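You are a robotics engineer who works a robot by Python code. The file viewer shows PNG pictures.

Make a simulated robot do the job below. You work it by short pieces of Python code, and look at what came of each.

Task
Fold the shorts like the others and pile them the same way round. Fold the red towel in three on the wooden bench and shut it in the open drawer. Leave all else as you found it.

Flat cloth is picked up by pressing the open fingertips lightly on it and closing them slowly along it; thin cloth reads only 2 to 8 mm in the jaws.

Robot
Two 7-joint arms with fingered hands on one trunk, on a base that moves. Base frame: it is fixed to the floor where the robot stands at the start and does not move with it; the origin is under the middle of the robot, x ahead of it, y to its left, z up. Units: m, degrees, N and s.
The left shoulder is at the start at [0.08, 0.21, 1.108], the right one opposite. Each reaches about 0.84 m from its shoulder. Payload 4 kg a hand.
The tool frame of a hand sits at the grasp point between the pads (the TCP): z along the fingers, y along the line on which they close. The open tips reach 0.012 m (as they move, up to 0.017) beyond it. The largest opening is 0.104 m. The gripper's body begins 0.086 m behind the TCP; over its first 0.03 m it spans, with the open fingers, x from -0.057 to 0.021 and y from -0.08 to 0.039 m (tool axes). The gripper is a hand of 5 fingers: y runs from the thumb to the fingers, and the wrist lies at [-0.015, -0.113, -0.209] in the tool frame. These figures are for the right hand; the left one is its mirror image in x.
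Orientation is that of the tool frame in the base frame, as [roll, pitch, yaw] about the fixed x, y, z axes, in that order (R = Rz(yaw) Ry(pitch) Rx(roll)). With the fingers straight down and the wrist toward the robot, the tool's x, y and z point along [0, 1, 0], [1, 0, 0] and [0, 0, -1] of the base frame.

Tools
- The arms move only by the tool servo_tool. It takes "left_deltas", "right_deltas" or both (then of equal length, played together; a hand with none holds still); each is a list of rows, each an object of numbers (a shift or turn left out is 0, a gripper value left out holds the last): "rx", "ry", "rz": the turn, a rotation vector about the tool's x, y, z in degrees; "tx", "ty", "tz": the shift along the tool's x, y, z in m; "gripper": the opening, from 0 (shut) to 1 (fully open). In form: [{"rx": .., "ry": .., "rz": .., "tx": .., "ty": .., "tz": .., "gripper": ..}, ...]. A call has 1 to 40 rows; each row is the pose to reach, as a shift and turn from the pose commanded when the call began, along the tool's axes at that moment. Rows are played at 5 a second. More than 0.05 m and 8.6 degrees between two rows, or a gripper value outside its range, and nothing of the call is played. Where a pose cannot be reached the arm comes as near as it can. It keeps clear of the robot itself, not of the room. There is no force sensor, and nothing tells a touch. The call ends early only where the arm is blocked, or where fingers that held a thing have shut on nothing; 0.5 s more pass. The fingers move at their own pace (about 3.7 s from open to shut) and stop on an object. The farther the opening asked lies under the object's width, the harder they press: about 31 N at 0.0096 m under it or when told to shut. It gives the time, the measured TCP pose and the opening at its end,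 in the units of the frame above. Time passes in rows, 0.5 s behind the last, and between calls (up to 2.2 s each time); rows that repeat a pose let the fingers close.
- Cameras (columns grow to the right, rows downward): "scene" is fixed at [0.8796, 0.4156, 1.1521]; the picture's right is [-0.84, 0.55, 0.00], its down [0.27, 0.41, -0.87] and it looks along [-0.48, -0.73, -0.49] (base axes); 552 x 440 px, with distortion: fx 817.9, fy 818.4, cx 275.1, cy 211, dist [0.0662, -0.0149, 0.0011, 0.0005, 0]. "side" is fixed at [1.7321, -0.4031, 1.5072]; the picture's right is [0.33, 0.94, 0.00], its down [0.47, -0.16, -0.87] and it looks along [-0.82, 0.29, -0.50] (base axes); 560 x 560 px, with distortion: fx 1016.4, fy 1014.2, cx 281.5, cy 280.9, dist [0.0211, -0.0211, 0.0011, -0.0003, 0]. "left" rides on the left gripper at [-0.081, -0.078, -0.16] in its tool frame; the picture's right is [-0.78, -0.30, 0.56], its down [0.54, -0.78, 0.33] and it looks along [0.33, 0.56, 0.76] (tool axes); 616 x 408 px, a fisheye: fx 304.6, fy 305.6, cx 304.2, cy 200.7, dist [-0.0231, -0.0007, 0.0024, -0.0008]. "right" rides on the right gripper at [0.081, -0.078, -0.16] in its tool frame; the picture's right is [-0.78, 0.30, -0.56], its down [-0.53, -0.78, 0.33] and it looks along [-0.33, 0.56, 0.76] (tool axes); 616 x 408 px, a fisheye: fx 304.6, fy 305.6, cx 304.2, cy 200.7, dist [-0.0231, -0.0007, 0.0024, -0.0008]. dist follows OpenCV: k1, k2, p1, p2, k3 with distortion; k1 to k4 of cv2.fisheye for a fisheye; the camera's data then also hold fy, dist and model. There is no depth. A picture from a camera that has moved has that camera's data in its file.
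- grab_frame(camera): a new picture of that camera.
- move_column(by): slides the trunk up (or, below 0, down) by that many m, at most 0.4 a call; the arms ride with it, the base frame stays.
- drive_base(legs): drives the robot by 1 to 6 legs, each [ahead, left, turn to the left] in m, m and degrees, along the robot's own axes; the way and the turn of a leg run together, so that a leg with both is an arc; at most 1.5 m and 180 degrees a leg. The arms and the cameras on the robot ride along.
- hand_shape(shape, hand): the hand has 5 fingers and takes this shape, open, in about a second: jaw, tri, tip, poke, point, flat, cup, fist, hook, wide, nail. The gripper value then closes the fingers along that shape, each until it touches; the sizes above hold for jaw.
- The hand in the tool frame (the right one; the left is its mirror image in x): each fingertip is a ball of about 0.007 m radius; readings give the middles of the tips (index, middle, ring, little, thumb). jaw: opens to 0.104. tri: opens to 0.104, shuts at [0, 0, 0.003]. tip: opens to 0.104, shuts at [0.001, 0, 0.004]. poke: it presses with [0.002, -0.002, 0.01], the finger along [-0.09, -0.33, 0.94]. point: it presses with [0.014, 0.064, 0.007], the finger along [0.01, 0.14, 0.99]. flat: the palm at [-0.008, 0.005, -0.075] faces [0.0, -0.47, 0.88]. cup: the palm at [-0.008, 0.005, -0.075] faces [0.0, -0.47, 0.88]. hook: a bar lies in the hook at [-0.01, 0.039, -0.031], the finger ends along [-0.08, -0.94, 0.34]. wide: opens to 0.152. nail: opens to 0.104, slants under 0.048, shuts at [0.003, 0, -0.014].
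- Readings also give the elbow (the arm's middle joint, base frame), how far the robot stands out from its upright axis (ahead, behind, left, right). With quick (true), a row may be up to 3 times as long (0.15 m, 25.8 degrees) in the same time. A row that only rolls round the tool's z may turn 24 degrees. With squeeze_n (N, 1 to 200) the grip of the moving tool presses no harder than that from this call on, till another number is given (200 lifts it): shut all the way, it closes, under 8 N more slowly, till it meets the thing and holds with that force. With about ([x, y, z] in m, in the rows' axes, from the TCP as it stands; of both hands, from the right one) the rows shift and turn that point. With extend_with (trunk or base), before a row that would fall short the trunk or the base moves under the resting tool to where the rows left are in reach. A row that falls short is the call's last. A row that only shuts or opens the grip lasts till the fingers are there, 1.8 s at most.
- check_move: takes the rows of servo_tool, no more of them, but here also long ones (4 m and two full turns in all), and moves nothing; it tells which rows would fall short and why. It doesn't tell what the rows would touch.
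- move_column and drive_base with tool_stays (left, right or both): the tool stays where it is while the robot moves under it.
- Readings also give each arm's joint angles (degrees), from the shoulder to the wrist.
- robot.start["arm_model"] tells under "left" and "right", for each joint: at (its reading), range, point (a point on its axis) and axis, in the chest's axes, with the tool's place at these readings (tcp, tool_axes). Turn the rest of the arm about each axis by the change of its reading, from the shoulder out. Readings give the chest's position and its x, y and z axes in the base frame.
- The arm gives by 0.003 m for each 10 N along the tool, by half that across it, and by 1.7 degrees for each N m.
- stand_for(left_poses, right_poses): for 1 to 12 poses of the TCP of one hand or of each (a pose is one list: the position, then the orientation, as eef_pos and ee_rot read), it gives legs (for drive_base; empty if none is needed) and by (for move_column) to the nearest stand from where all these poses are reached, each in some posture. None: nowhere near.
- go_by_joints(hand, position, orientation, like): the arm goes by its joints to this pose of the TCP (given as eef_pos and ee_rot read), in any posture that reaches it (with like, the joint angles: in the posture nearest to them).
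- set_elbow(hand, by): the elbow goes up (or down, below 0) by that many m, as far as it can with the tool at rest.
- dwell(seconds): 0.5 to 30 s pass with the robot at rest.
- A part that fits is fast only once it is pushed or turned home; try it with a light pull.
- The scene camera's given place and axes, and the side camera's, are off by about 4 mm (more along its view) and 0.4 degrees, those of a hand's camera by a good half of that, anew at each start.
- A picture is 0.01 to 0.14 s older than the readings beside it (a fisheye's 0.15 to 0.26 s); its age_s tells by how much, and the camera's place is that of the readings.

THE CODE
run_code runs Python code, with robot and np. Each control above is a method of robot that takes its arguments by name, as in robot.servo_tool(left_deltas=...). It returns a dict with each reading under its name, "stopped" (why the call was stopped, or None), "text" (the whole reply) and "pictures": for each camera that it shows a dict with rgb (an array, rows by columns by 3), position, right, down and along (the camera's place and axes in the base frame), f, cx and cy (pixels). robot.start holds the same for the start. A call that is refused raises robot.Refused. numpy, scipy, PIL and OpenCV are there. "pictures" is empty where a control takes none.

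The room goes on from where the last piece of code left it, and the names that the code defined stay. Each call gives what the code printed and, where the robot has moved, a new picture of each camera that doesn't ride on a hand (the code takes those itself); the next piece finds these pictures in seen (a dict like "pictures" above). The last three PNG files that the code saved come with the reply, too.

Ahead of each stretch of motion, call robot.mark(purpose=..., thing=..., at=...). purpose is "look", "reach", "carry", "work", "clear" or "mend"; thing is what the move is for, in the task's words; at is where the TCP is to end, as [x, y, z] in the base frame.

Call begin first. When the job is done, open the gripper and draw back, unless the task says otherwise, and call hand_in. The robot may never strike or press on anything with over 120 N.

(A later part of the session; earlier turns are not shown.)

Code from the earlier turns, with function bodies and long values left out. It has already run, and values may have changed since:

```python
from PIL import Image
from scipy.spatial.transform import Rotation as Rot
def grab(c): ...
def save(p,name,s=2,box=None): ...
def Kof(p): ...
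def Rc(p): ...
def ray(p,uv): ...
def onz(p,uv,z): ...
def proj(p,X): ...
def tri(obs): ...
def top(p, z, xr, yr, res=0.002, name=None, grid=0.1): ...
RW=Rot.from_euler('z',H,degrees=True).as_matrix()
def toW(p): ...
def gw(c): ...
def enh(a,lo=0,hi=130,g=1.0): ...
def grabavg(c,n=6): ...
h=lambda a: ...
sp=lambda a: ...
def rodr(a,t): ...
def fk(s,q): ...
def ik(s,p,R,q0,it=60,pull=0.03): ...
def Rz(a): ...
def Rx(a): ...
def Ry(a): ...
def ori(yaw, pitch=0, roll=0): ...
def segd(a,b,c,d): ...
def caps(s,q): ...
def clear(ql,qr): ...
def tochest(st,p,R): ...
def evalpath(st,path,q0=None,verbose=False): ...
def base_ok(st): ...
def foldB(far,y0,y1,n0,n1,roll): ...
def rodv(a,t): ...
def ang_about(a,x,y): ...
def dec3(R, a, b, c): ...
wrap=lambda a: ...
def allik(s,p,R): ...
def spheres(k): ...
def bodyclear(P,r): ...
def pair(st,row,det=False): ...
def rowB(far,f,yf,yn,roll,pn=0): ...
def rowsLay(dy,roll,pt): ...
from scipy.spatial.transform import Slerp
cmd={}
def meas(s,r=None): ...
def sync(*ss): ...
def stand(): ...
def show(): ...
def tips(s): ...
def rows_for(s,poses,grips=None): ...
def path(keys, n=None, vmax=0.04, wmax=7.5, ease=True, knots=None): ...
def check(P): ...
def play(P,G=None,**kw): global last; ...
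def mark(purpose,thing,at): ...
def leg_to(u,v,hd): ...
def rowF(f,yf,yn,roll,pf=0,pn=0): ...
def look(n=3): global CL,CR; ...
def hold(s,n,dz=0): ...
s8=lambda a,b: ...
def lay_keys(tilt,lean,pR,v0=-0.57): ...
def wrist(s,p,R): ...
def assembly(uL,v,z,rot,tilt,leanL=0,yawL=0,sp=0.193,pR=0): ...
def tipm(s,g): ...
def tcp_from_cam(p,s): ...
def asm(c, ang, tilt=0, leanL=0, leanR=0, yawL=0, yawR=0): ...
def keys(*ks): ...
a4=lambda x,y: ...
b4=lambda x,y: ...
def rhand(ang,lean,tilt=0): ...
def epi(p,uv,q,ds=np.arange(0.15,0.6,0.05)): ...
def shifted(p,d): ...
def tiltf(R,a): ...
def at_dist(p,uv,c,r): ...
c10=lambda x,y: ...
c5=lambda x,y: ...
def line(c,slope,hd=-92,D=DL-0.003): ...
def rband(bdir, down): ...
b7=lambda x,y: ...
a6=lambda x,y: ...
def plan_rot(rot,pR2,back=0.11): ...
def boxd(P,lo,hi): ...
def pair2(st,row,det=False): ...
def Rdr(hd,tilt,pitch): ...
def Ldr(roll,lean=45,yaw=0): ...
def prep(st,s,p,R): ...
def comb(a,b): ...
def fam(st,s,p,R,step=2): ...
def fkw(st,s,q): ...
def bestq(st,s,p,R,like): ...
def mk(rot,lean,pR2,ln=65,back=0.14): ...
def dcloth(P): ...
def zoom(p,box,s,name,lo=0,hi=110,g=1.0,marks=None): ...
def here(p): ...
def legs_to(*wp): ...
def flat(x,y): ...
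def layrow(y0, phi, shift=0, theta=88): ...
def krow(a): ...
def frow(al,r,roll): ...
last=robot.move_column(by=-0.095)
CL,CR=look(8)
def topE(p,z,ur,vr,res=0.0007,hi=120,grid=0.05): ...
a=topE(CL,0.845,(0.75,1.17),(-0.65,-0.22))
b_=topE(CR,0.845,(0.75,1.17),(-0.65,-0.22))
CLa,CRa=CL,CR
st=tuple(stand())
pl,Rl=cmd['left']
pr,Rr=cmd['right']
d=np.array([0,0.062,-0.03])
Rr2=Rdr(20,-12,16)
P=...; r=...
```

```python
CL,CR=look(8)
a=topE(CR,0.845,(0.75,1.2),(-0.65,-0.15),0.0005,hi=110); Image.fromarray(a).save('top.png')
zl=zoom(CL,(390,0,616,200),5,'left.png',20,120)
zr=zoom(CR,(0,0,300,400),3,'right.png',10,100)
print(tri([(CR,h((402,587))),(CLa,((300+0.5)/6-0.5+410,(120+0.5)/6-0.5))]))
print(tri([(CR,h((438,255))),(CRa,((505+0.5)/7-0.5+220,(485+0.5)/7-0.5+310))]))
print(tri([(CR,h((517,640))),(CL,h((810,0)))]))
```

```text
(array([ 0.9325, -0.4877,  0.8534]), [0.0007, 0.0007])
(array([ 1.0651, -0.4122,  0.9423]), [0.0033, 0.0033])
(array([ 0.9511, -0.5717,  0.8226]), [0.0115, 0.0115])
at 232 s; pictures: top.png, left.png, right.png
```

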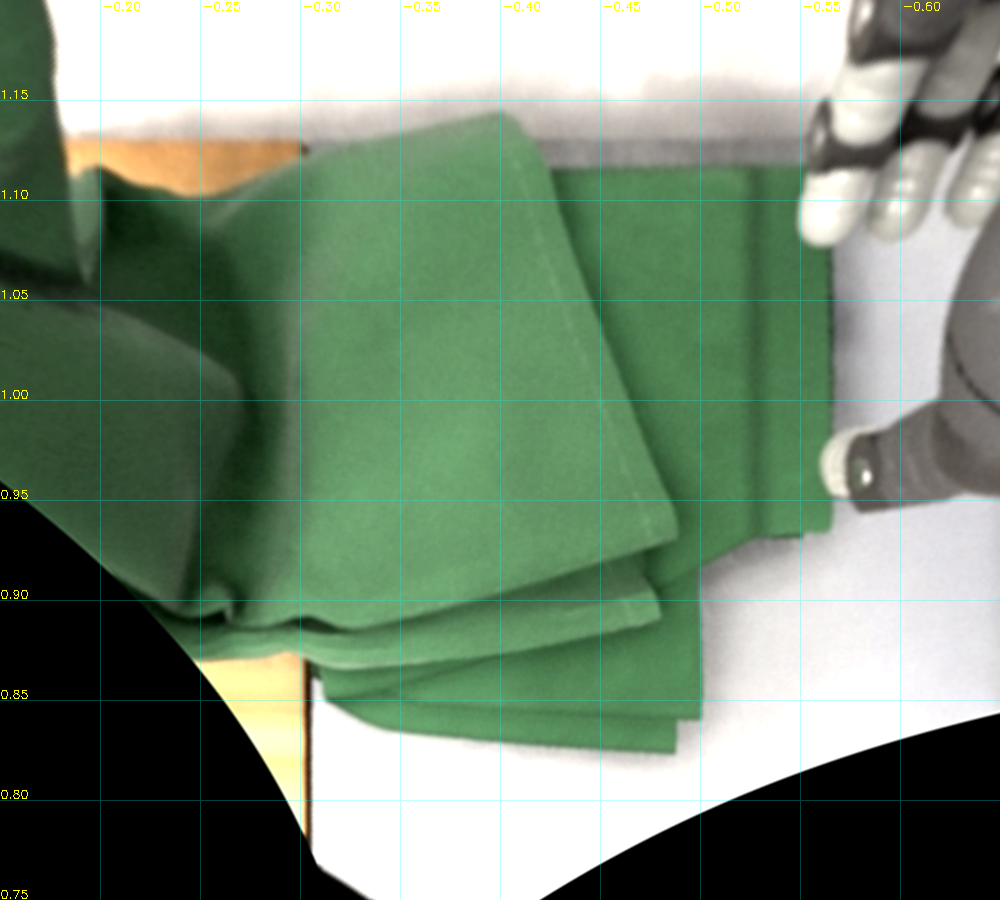

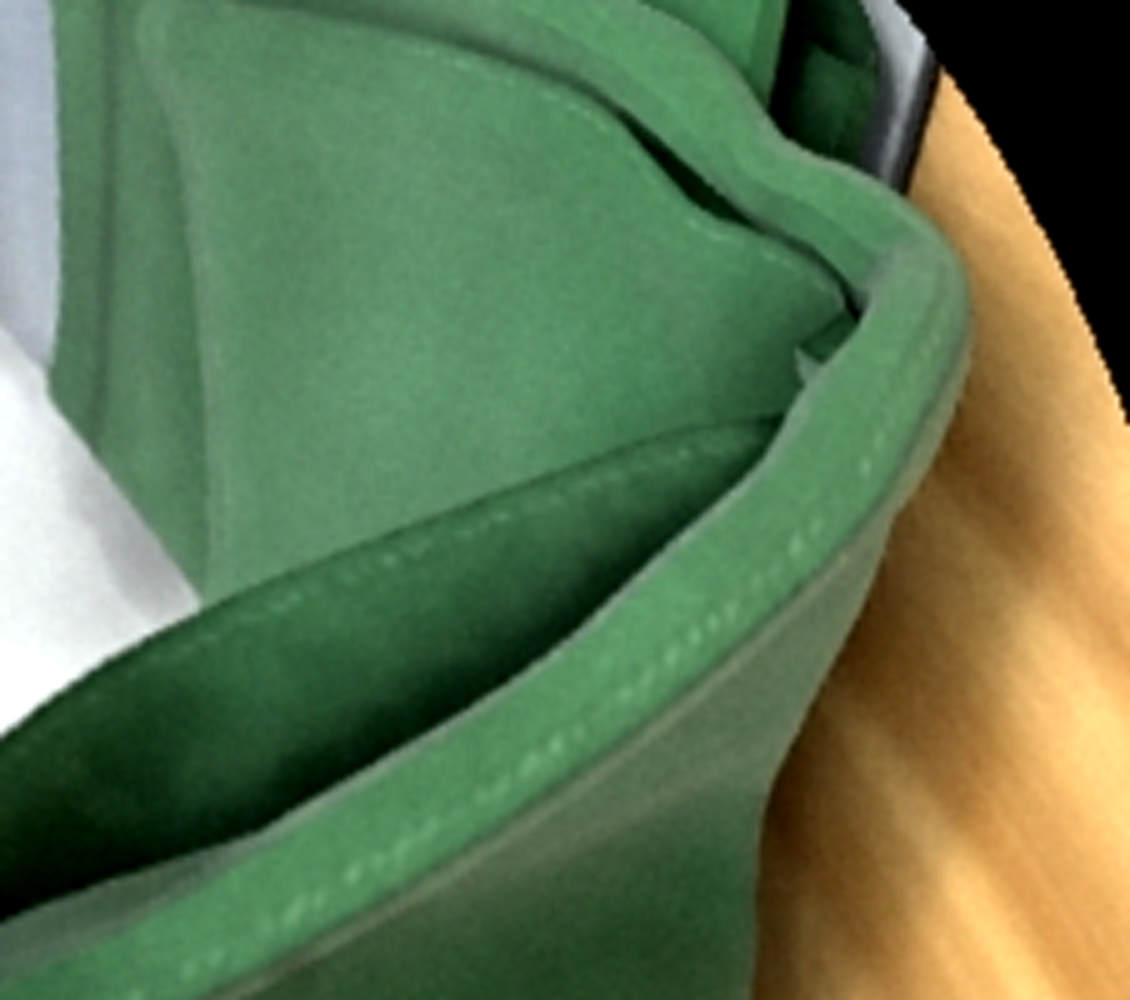

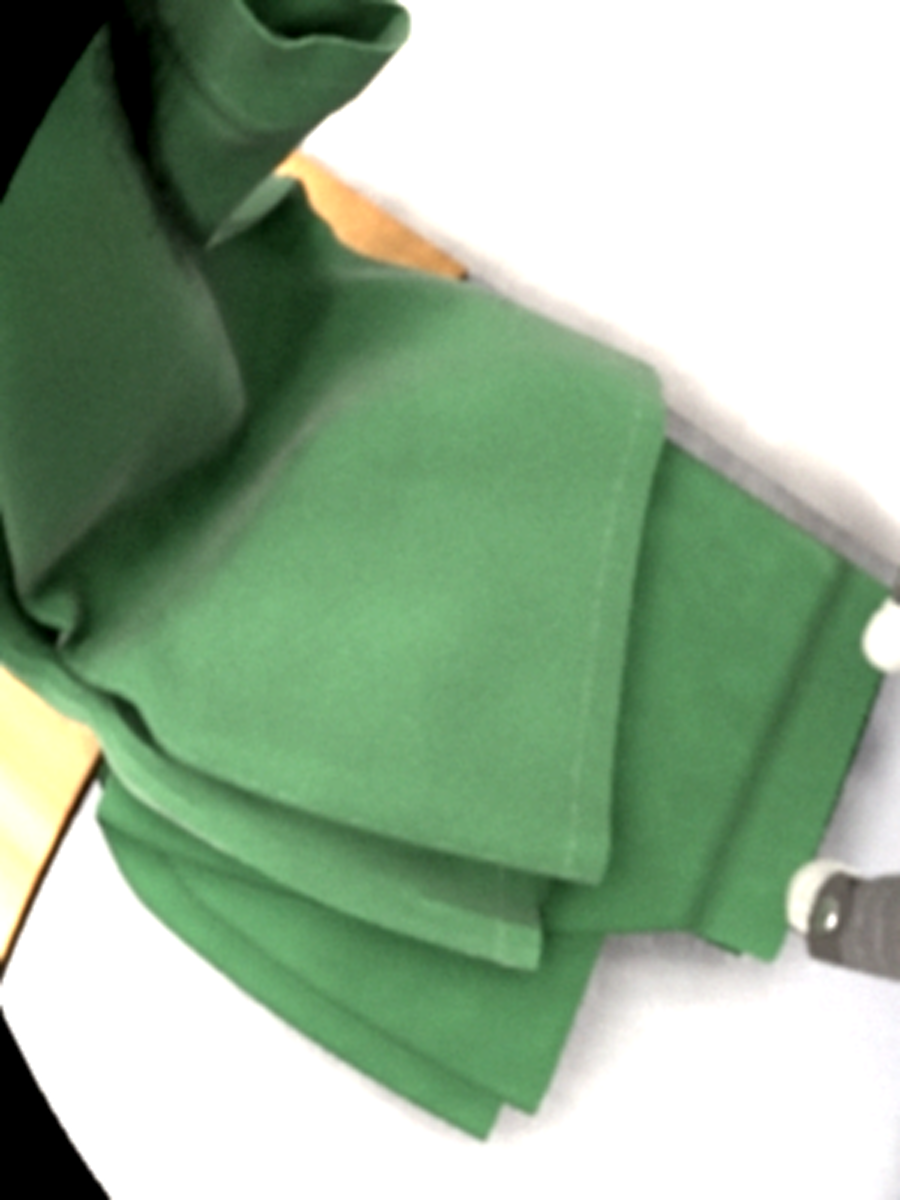

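```python
pL,RLc=meas('left'); print(pL, CR['position'])
for uv in [(272,15),(170,15),(215,28),(190,105),(140,160),(195,118)]:
    d_=ray(CR,h(uv))[0]; o=np.array(CR['position'])
    print(uv,[(o+d_*t).round(3).tolist() for t in (0.24,0.28,0.32)],[round(float(np.linalg.norm(o+d_*t-pL)),3) for t in (0.24,0.28,0.32)])
for uv in [(605,587),(660,583),(710,585),(900,587),(1040,535)]:
    d_=ray(CL,h(uv))[0]; o=np.array(CL['position'])
    print(uv,[(o+d_*t).round(3).tolist() for t in (0.24,0.28,0.32)])
```

```text
[ 0.96839716 -0.22762235  1.0535    ] [ 0.87282543 -0.41935963  1.1807    ]
(272, 15) [[1.031, -0.306, 1.04], [1.057, -0.288, 1.016], [1.084, -0.269, 0.993]] [0.102, 0.114, 0.137]
(170, 15) [[1.005, -0.277, 1.039], [1.027, -0.254, 1.016], [1.049, -0.23, 0.992]] [0.063, 0.074, 0.101]
(215, 28) [[1.015, -0.293, 1.035], [1.039, -0.271, 1.01], [1.063, -0.25, 0.986]] [0.082, 0.093, 0.118]
(190, 105) [[0.998, -0.301, 1.013], [1.018, -0.281, 0.985], [1.039, -0.262, 0.957]] [0.089, 0.1, 0.124]
(140, 160) [[0.975, -0.297, 1.001], [0.992, -0.277, 0.971], [1.009, -0.257, 0.941]] [0.088, 0.099, 0.123]
(195, 118) [[0.997, -0.305, 1.01], [1.017, -0.286, 0.981], [1.038, -0.267, 0.953]] [0.093, 0.105, 0.129]
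(605, 587) [[1.017, -0.22, 1.069], [1.054, -0.232, 1.074], [1.092, -0.243, 1.079]]
(660, 583) [[1.019, -0.217, 1.048], [1.058, -0.228, 1.049], [1.096, -0.239, 1.051]]
(710, 585) [[1.021, -0.211, 1.03], [1.059, -0.221, 1.028], [1.098, -0.231, 1.026]]
(900, 587) [[1.013, -0.184, 0.961], [1.05, -0.189, 0.948], [1.087, -0.195, 0.934]]
(1040, 535) [[0.988, -0.176, 0.909], [1.021, -0.181, 0.887], [1.054, -0.185, 0.865]]
at 232 s; pictures: none, as the robot has not moved
```

```python
st=tuple(stand())
kL=(np.array([0.955,-0.255,1.095]),Ldr(0,82,0))
for hd in (60,75):
  for ln in (0,15):
    for z_ in (1.17,1.05):
        Rg=Ry(-ln)@ori(hd)
        print(hd,ln,z_,pair2(st,{'left':kL,'right':((1.055,-0.28,z_),Rg)},True))
```

```text
60 0 1.17 (-1, 'right')
60 0 1.05 (-1, 'right')
60 15 1.17 (np.float64(0.051), np.float64(0.093), np.float64(0.483), np.float64(0.566), array([ 28.,  74., -90.,  65., -16.,  24.,   3.]), array([ -2.,  86., -16.,  32.,  26., -71., -28.]))
60 15 1.05 (np.float64(0.023), np.float64(0.023), np.float64(0.483), np.float64(0.556), array([ 28.,  74., -90.,  65., -16.,  24.,   3.]), array([ -2.,  71., -14.,  37.,  23., -62., -30.]))
75 0 1.17 (-1, 'right')
75 0 1.05 (-1, 'right')
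75 15 1.17 (np.float64(0.019), np.float64(0.094), np.float64(0.483), np.float64(0.587), array([ 28.,  74., -90.,  65., -16.,  24.,   3.]), array([ -2.,  93., -16.,  17.,  36., -71., -48.]))
75 15 1.05 (np.float64(0.036), np.float64(0.044), np.float64(0.483), np.float64(0.576), array([ 28.,  74., -90.,  65., -16.,  24.,   3.]), array([ -1.,  77., -14.,  26.,  33., -64., -50.]))
at 232 s; pictures: none, as the robot has not moved
```

```python
kL=(np.array([0.95,-0.28,1.095]),Ldr(0,80,0)); Rg=Ry(-15)@ori(65)
print(pair2(st,{'left':kL,'right':((1.05,-0.32,1.05),Rg)},True))
pl,Rl=cmd['left']
P=path({'left':[((pl+kL[0])/2,Ldr(0,72)),kL],'right':[((1.0,-0.45,1.14),Ry(-7)@ori(32)),((1.03,-0.33,1.19),Rg)]},vmax=0.03,wmax=5)
print([round(float(pair2(st,{s:P[s][i] for s in P})),3) for i in range(0,len(P['left']),2)]); r=check(P)
if 'every row' in r['text']:
    mark('mend','shorts (centre waist corner)',(1.05,-0.32,1.05))
    play(P,{'right':0.8}); show(); look(4)
```

```text
(np.float64(0.039), np.float64(0.039), np.float64(0.471), np.float64(0.538), array([ 26.,  69., -82.,  69., -43.,  22.,  25.]), array([  5.,  67., -17.,  45.,  30., -68., -36.]))
[0.113, 0.123, 0.123, 0.121, 0.123, 0.125, 0.111, 0.098]
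every row is in reach
left fingertips at the last pose, as now bent (base frame): [[0.912, 0.403, 1.085], [0.912, 0.406, 1.104], [0.907, 0.41, 1.12], [0.901, 0.403, 1.138], [0.899, 0.411, 1.091]]
right fingertips at the last pose, as now bent (base frame): [[0.981, 0.453, 1.187], [0.997, 0.459, 1.191], [1.012, 0.462, 1.199], [1.022, 0.466, 1.214], [1.004, 0.397, 1.183]]
t 235.4 stopped None stand [ 0.325 -0.517 25.09   1.251]
left [ 0.9491 -0.2804  1.0941] err [-0.9 -0.4 -0.9] rot [-0.3  0.2 -0.1] w 0.0023 q [24.1, 57.9, -65.3, 71.4, 108.2, -31.1, -140.3]
right [ 1.0312 -0.3292  1.1895] err [ 1.2  0.8 -0.5] rot [-0.2  0.1 -0.2] w 0.0832 q [19.1, 91.9, -57.7, 49.5, 68.2, -70.3, -18.3]
at 236 s; pictures: scene, side, left.png, right.png
```

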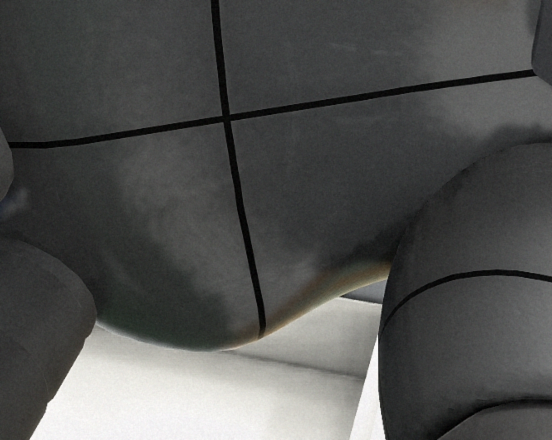

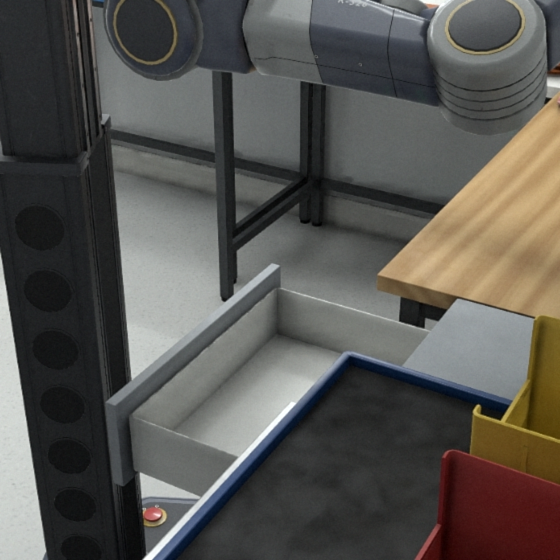

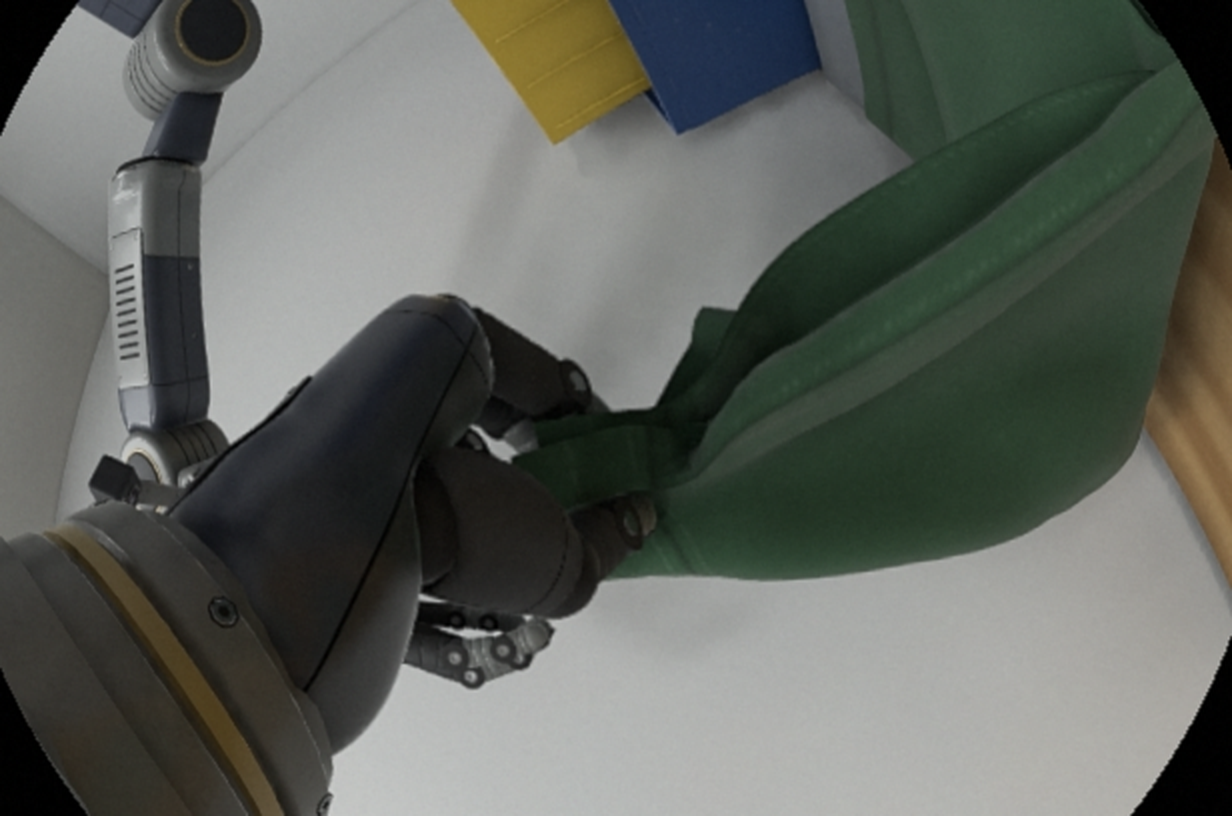

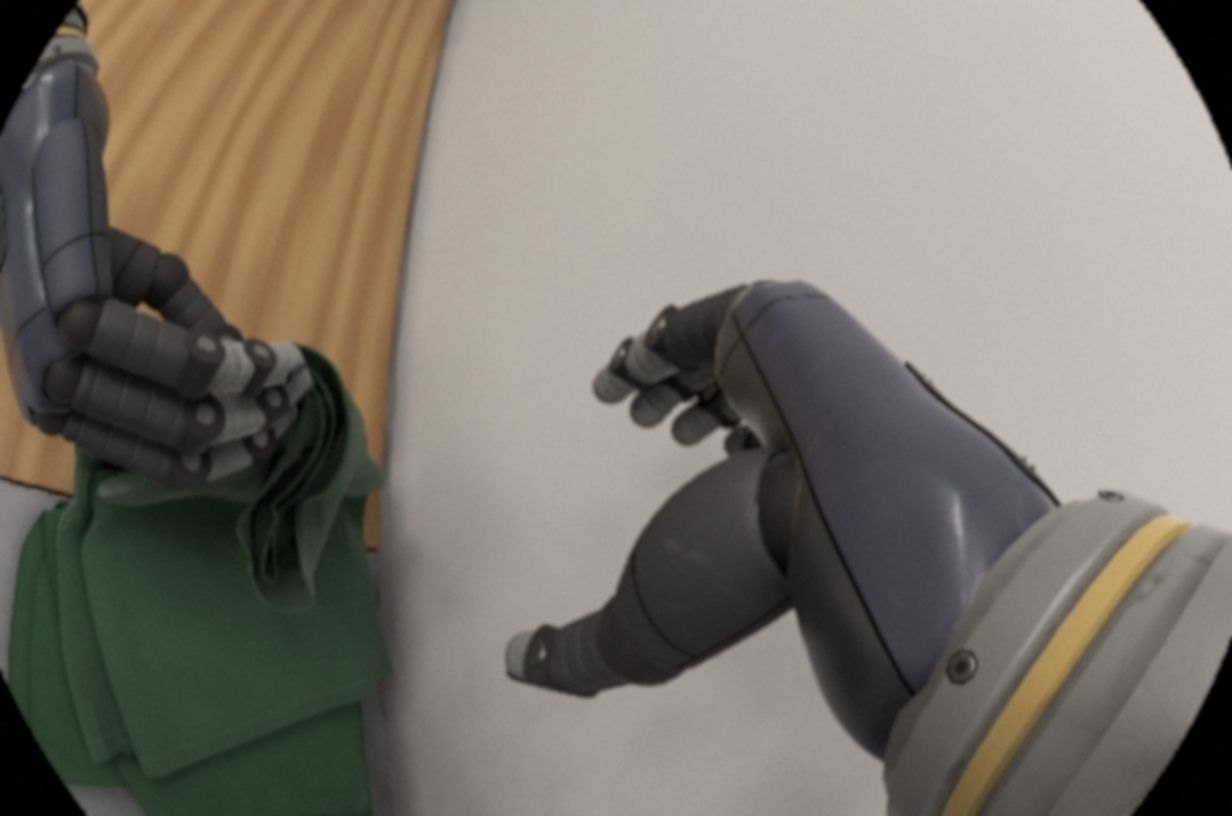

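```python
CL,CR=look(8)
zl=zoom(CL,(290,120,420,310),6,'left.png',10,100)
zr=zoom(CR,(90,150,210,330),6,'right.png',10,100)
print(tri([(CL,h((703,309))),(CR,h((275,608)))]),tri([(CL,h((703,309))),(CR,h((310,607)))]))
print(tri([(CL,h((665,400))),(CR,h((300,490)))]),tri([(CL,h((665,400))),(CR,h((250,510)))]))
```

```text
(array([ 0.9773, -0.3591,  1.0398]), [0.0001, 0.0001]) (array([ 0.9904, -0.3618,  1.0413]), [0.0062, 0.0062])
(array([ 0.9717, -0.3162,  1.0714]), [0.0081, 0.0081]) (array([ 0.9569, -0.3183,  1.0666]), [0.0023, 0.0023])
at 236 s; pictures: left.png, right.png
```

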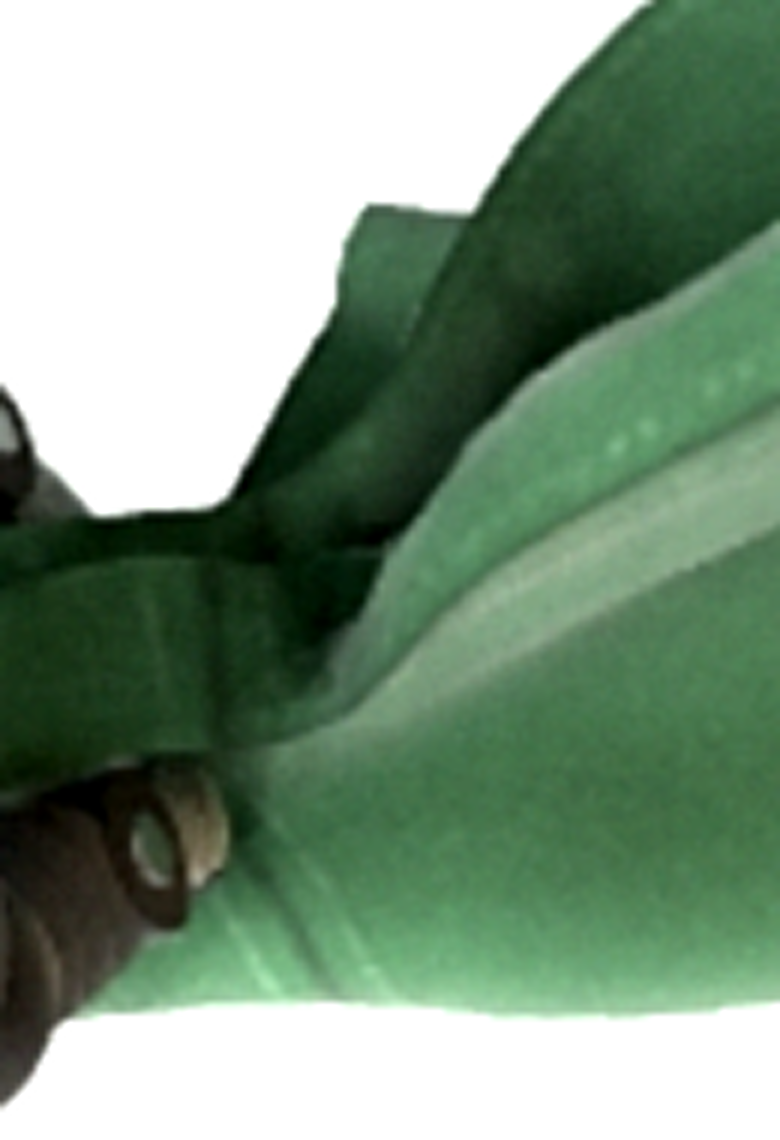

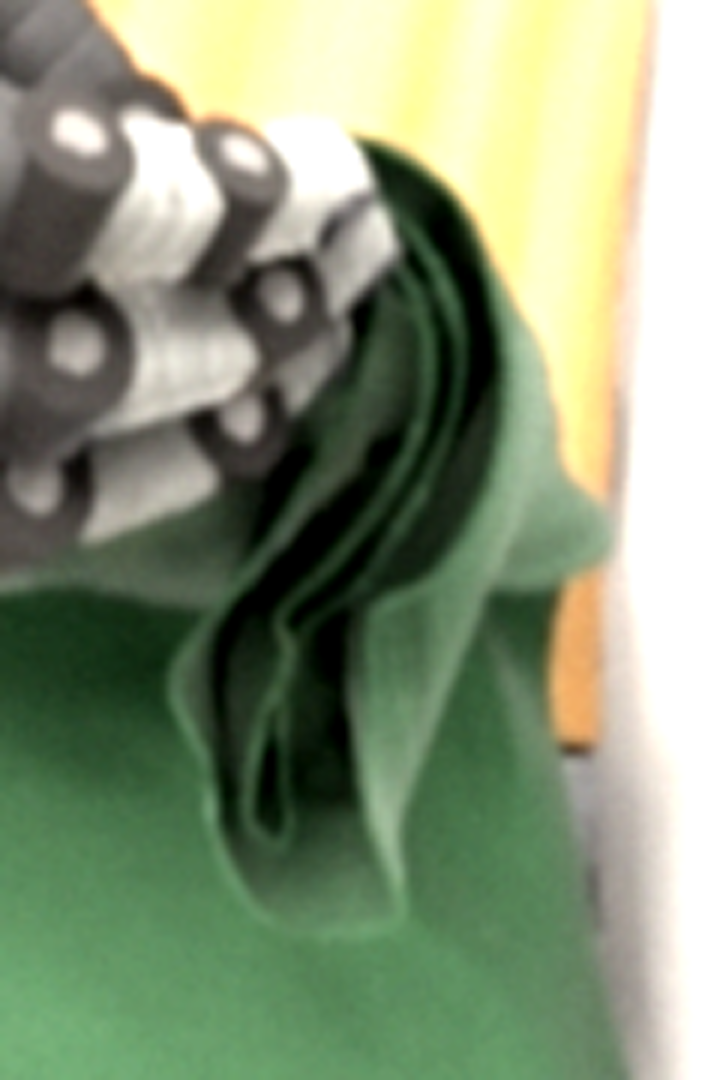

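```python
def frame_zx(z,x):
    z=np.array(z,float); z/=np.linalg.norm(z); x=np.array(x,float); x-=z*(x@z); x/=np.linalg.norm(x); return np.c_[x,np.cross(z,x),z]
cor=np.array([0.982,-0.36,1.04])
def handpts(s,p,R,g):
    sx=1 if s=='right' else -1; w=0.052*g; pts=[]
    for x in (0.008,-0.011,-0.028,-0.045):
        pts+=[[x,w+0.008,0.003,0.008],[x,w*0.7+0.028,-0.025,0.01],[x,w*0.3+0.035,-0.055,0.011],[x,0.025,-0.085,0.016],[x*0.7,-0.01,-0.12,0.02]]
    pts+=[[0,-w-0.008,0.003,0.008],[0,-w*0.8-0.025,-0.025,0.011],[0,-w*0.3-0.04,-0.055,0.013],[0,-0.035,-0.09,0.02],[-0.015,-0.05,-0.14,0.035],[-0.015,-0.085,-0.175,0.04],[-0.015,-0.113,-0.209,0.045],[0.081,-0.082,-0.166,0.022],[0.04,-0.08,-0.18,0.008]]
    a=np.array(pts); return (a[:,:3]*[sx,1,1])@R.T+p,a[:,3]
def hh(kl,gl,kr,gr):
    a,ra=handpts('left',*kl,gl); b_,rb=handpts('right',*kr,gr); D=np.linalg.norm(a[:,None]-b_[None],axis=-1)-ra[:,None]-rb[None]; i,j=np.unravel_index(D.argmin(),D.shape); return round(float(D.min()),3),int(i),int(j)
for z in [(0.3,0.55,-0.78),(0.15,0.55,-0.82),(0.2,0.65,-0.73)]:
    Rg=frame_zx(z,(-0.2,0.78,0.57)); G=cor+0.03*Rg[:,0]+0.025*np.array([0.3,0.55,-0.78])
    print(G.round(3),pair2(st,{'left':cmd['left'],'right':(G,Rg)},True),hh(cmd['left'],0,(G,Rg),0.45),hh(cmd['left'],0,(G-0.07*Rg[:,2],Rg),0.45))
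Rg=frame_zx((0.2,0.58,-0.79),(-0.2,0.78,0.57)); G=cor+0.03*Rg[:,0]+0.025*np.array([0.3,0.55,-0.78])
pts=[G,G+0.031*Rg[:,1],G-0.031*Rg[:,1],G-0.028*Rg[:,0],cor]
zl=zoom(CL,(290,120,420,310),6,'left.png',10,100,marks=pts)
zr=zoom(CR,(90,150,210,330),6,'right.png',10,100,marks=pts)
```

```text
[ 0.984 -0.321  1.036] (np.float64(0.028), np.float64(0.028), np.float64(0.471), np.float64(0.416), array([ 26.,  69., -82.,  69., -43.,  22.,  25.]), array([  8.,  36., -25.,  85.,  -3., -54.,  54.])) (0.017, 18, 27) (0.035, 1, 20)
[ 0.984 -0.321  1.036] (np.float64(0.035), np.float64(0.035), np.float64(0.471), np.float64(0.428), array([ 26.,  69., -82.,  69., -43.,  22.,  25.]), array([ 10.,  41., -24.,  82.,  10., -60.,  46.])) (0.026, 18, 27) (0.039, 1, 20)
[ 0.983 -0.324  1.039] (np.float64(0.041), np.float64(0.041), np.float64(0.471), np.float64(0.417), array([ 26.,  69., -82.,  69., -43.,  22.,  25.]), array([  5.,  34., -13.,  84.,  10., -52.,  41.])) (0.036, 1, 22) (0.045, 1, 20)
at 236 s; pictures: left.png, right.png
```

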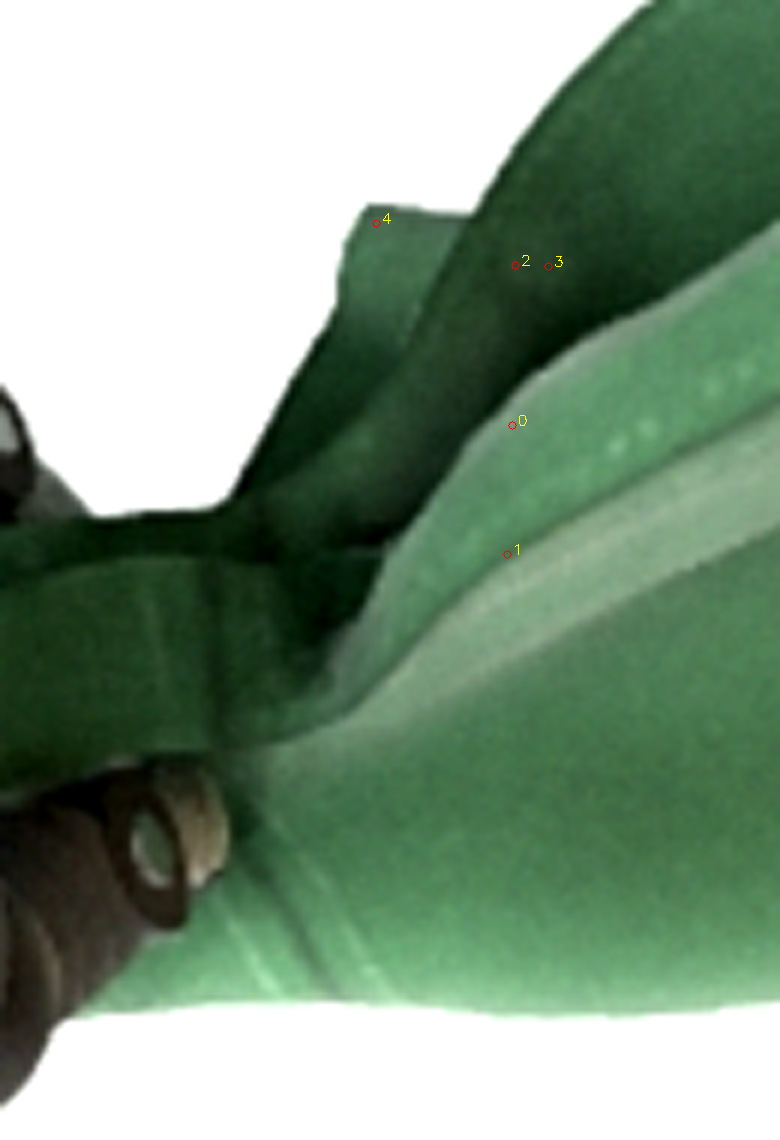

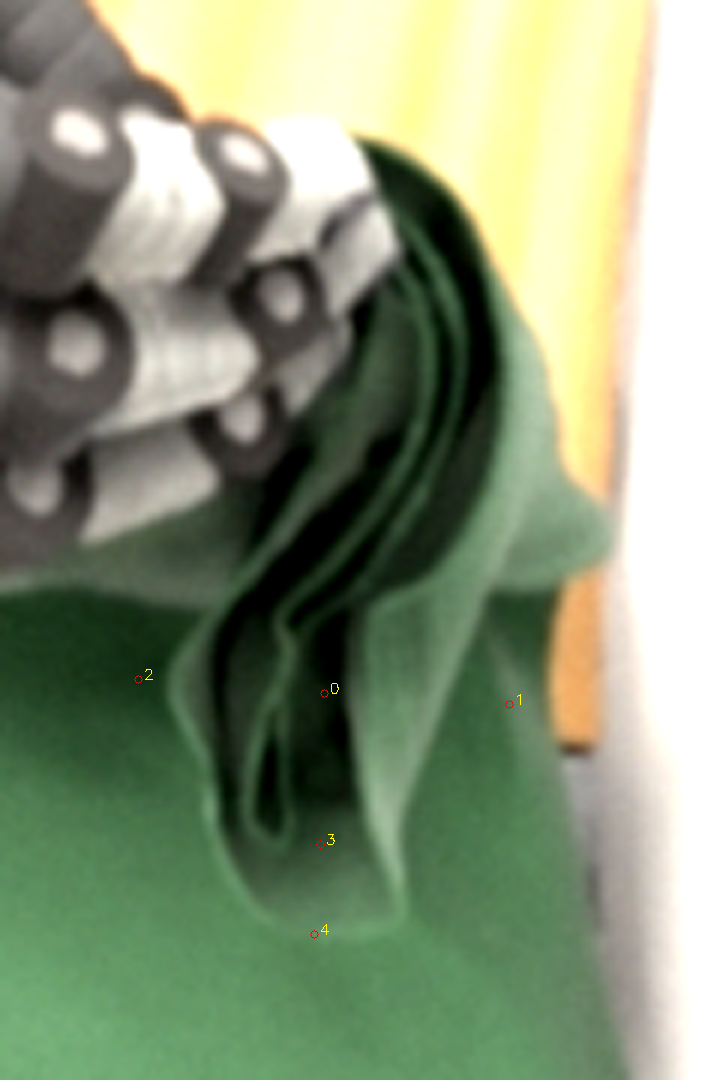

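```python
Rg=frame_zx((0.2,0.63,-0.75),(-0.15,0.78,0.57)); G=cor+0.028*Rg[:,0]+0.025*np.array([0.3,0.55,-0.78])-0.003*Rg[:,1]
sl=Slerp([0,1],Rot.from_matrix([cmd['right'][1],Rg]))
P=path({'right':[((0.995,-0.40,1.15),sl(0.6).as_matrix()),(G-0.06*Rg[:,2],Rg)]},vmax=0.025,wmax=6)
print([hh(cmd['left'],0,k,0.65)[0] for k in P['right']],hh(cmd['left'],0,(G,Rg),0.65)); r=check(P)
if 'every row' in r['text']:
    mark('mend','shorts (centre waist corner)',G)
    play(P,{'right':0.65}); show(); look(4)
```

```text
[0.079, 0.08, 0.083, 0.087, 0.09, 0.093, 0.094, 0.095, 0.094, 0.087, 0.078, 0.067, 0.053, 0.043, 0.039] (0.034, 1, 22)
every row is in reach
right fingertips at the last pose, as now bent (base frame): [[1.001, 0.398, 1.094], [1.012, 0.39, 1.084], [1.024, 0.379, 1.077], [1.034, 0.362, 1.078], [0.934, 0.333, 1.066]]
t 239.2 stopped None stand [ 0.325 -0.517 25.09   1.252]
left [ 0.9493 -0.2804  1.0938] err [-0.7 -0.4 -1.2] rot [-0.3  0.2 -0.1] w 0.0023 q [24.0, 57.8, -65.1, 71.1, 108.4, -31.2, -140.6]
right [ 0.9704 -0.361   1.0816] err [ 0.3  1.3 -0.2] rot [ 0.1 -0.   0. ] w 0.0657 q [37.3, 50.0, -58.0, 95.1, 19.9, -59.1, 69.7]
at 239 s; pictures: scene, side, left.png, right.png
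```

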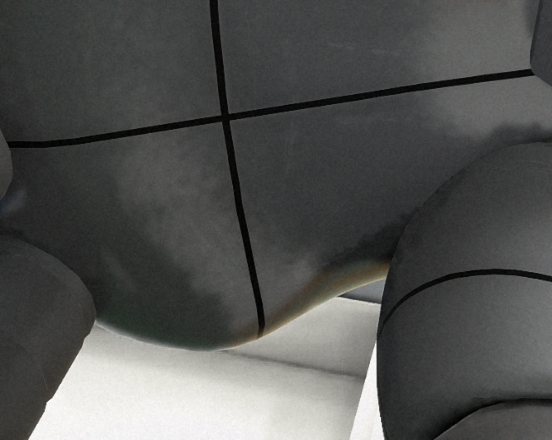

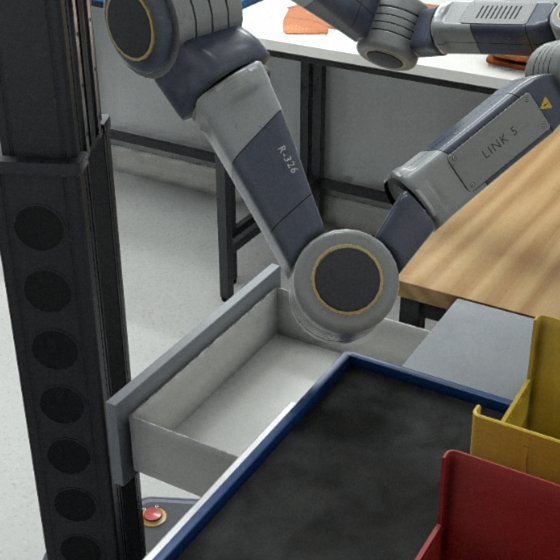

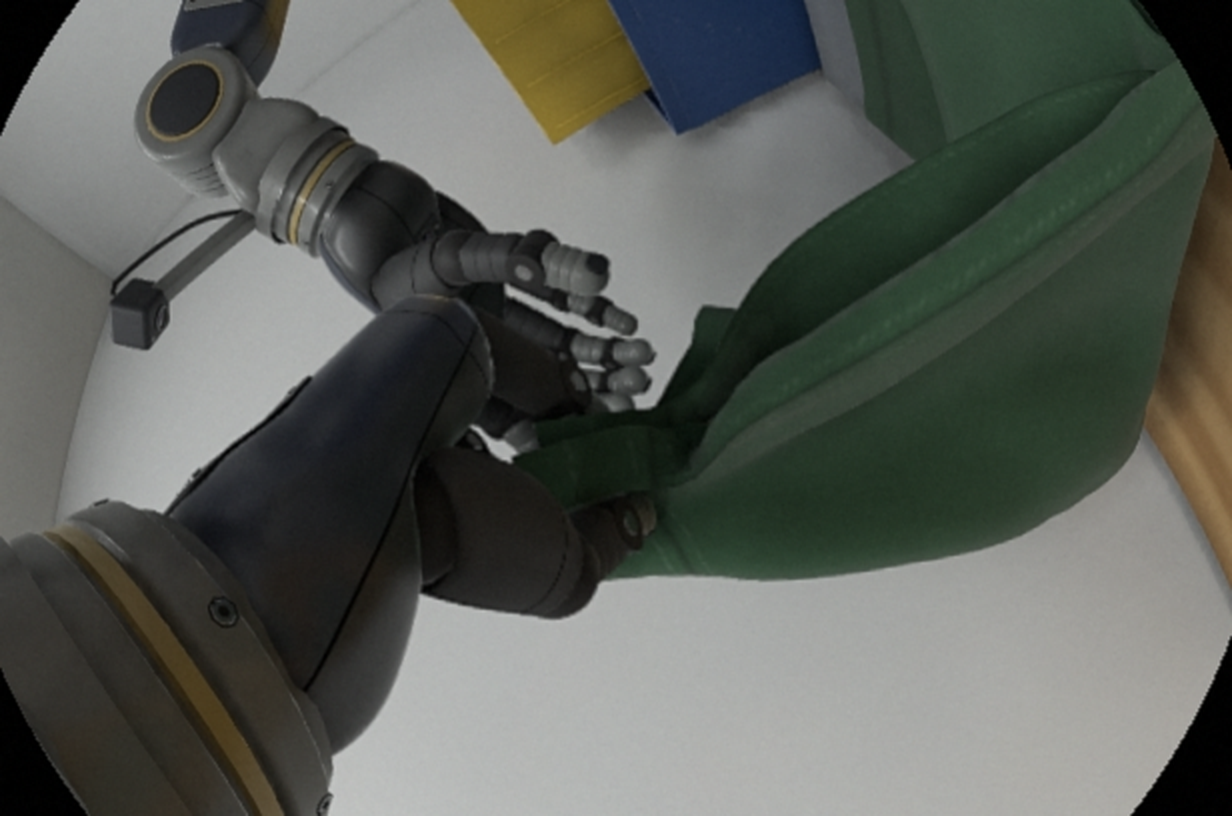

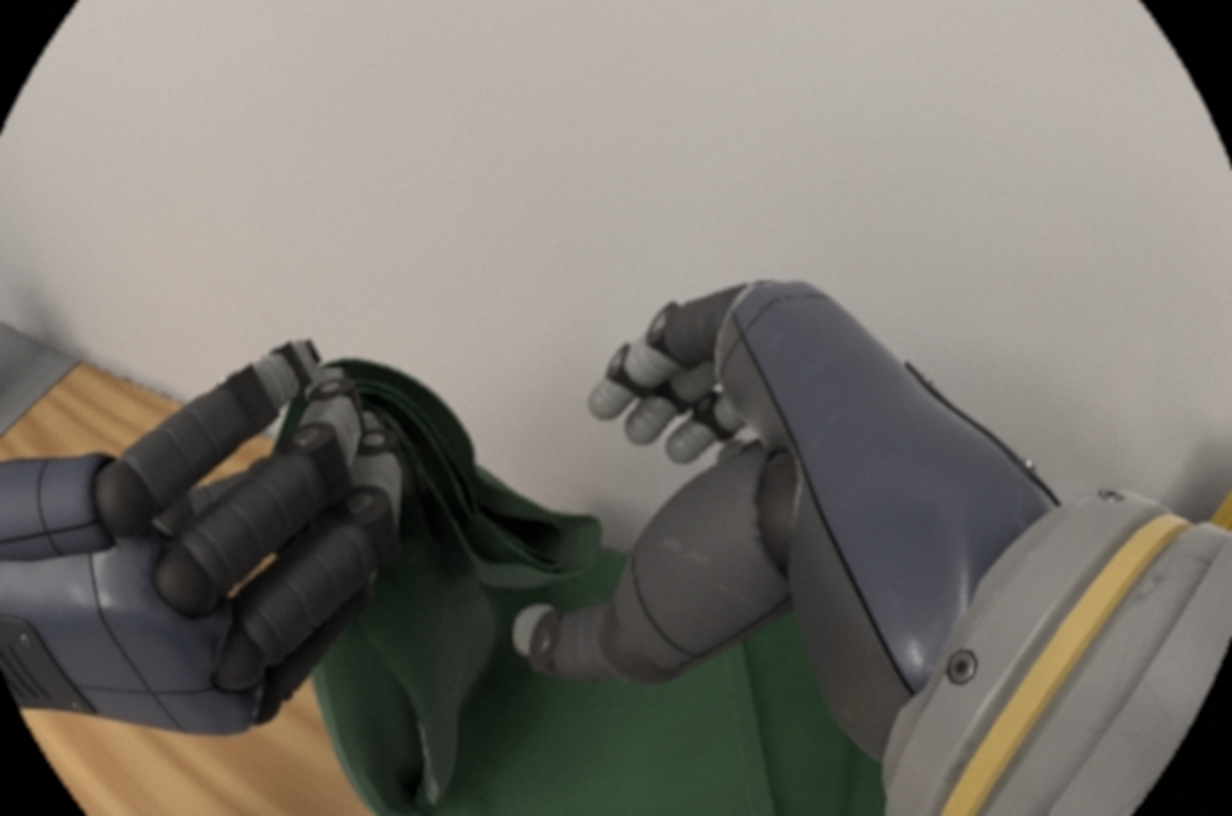

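```python
def elb(): print({s:(RW.T@np.array(last[s+'_elbow'])).round(3) for s in ('left','right')})
elb()
c1,e=tri([(CL,h((703,309))),(CR,h((590,572)))]); print(c1,e, (Rg.T@(c1-G)).round(3))
c2,e=tri([(CL,h((692,340))),(CR,h((530,587)))]); print(c2,e, (Rg.T@(c2-G)).round(3))
c3,e=tri([(CL,h((672,390))),(CR,h((470,565)))]); print(c3,e, (Rg.T@(c3-G)).round(3))
```

```text
{'left': array([ 0.458, -0.095,  1.085]), 'right': array([ 0.7  , -0.739,  1.051])}
[ 0.976  -0.357   1.0403] [0.001, 0.001] [-0.022 -0.005 -0.024]
[ 0.9602 -0.3378  1.048 ] [0.0023, 0.0023] [ 0.    -0.018 -0.021]
[ 0.9535 -0.3185  1.0615] [0.0027, 0.0027] [ 0.024 -0.021 -0.02 ]
at 239 s; pictures: none, as the robot has not moved
```

```python
last=robot.set_elbow(hand='right',by=0.12); elb(); show()
G2=G-0.005*Rg[:,1]+0.002*Rg[:,2]
P=path({'right':[(G2,Rg)]},vmax=0.015); n=len(P['right']); P['right']+=[P['right'][-1]]*13
play(P,{'right':[0.65]*n+list(np.linspace(0.58,0,10))+[0]*3}); show(); elb(); look(4)
```

```text
{'left': array([ 0.458, -0.094,  1.085]), 'right': array([ 0.748, -0.798,  1.173])}
t 240.6 stopped None stand [ 0.325 -0.517 25.09   1.252]
left [ 0.9493 -0.2807  1.0938] err [-0.7 -0.7 -1.2] rot [-0.3  0.2 -0.1] w 0.0023 q [24.0, 57.9, -65.2, 71.1, 108.4, -31.2, -140.5]
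right [ 0.9707 -0.3615  1.0812] err [ 0.6  0.8 -0.6] rot [-0.  -0.1  0.1] w 0.0657 q [46.2, 75.1, -86.8, 95.1, 26.5, -48.4, 99.6]
t 246.4 stopped None stand [ 0.325 -0.517 25.09   1.252]
left [ 0.9493 -0.2805  1.0938] err [-0.7 -0.5 -1.2] rot [-0.3  0.2 -0.1] w 0.0023 q [24.0, 57.9, -65.2, 71.2, 108.3, -31.2, -140.5]
right [ 0.9786 -0.323   1.0335] err [ 1.   0.2 -0.5] rot [-0.  -0.1  0.1] w 0.0092 q [38.6, 69.1, -88.1, 86.5, 17.7, -45.6, 103.2]
{'left': array([ 0.458, -0.093,  1.085]), 'right': array([ 0.753, -0.76 ,  1.144])}
at 246 s; pictures: scene, side, left.png, right.png
```

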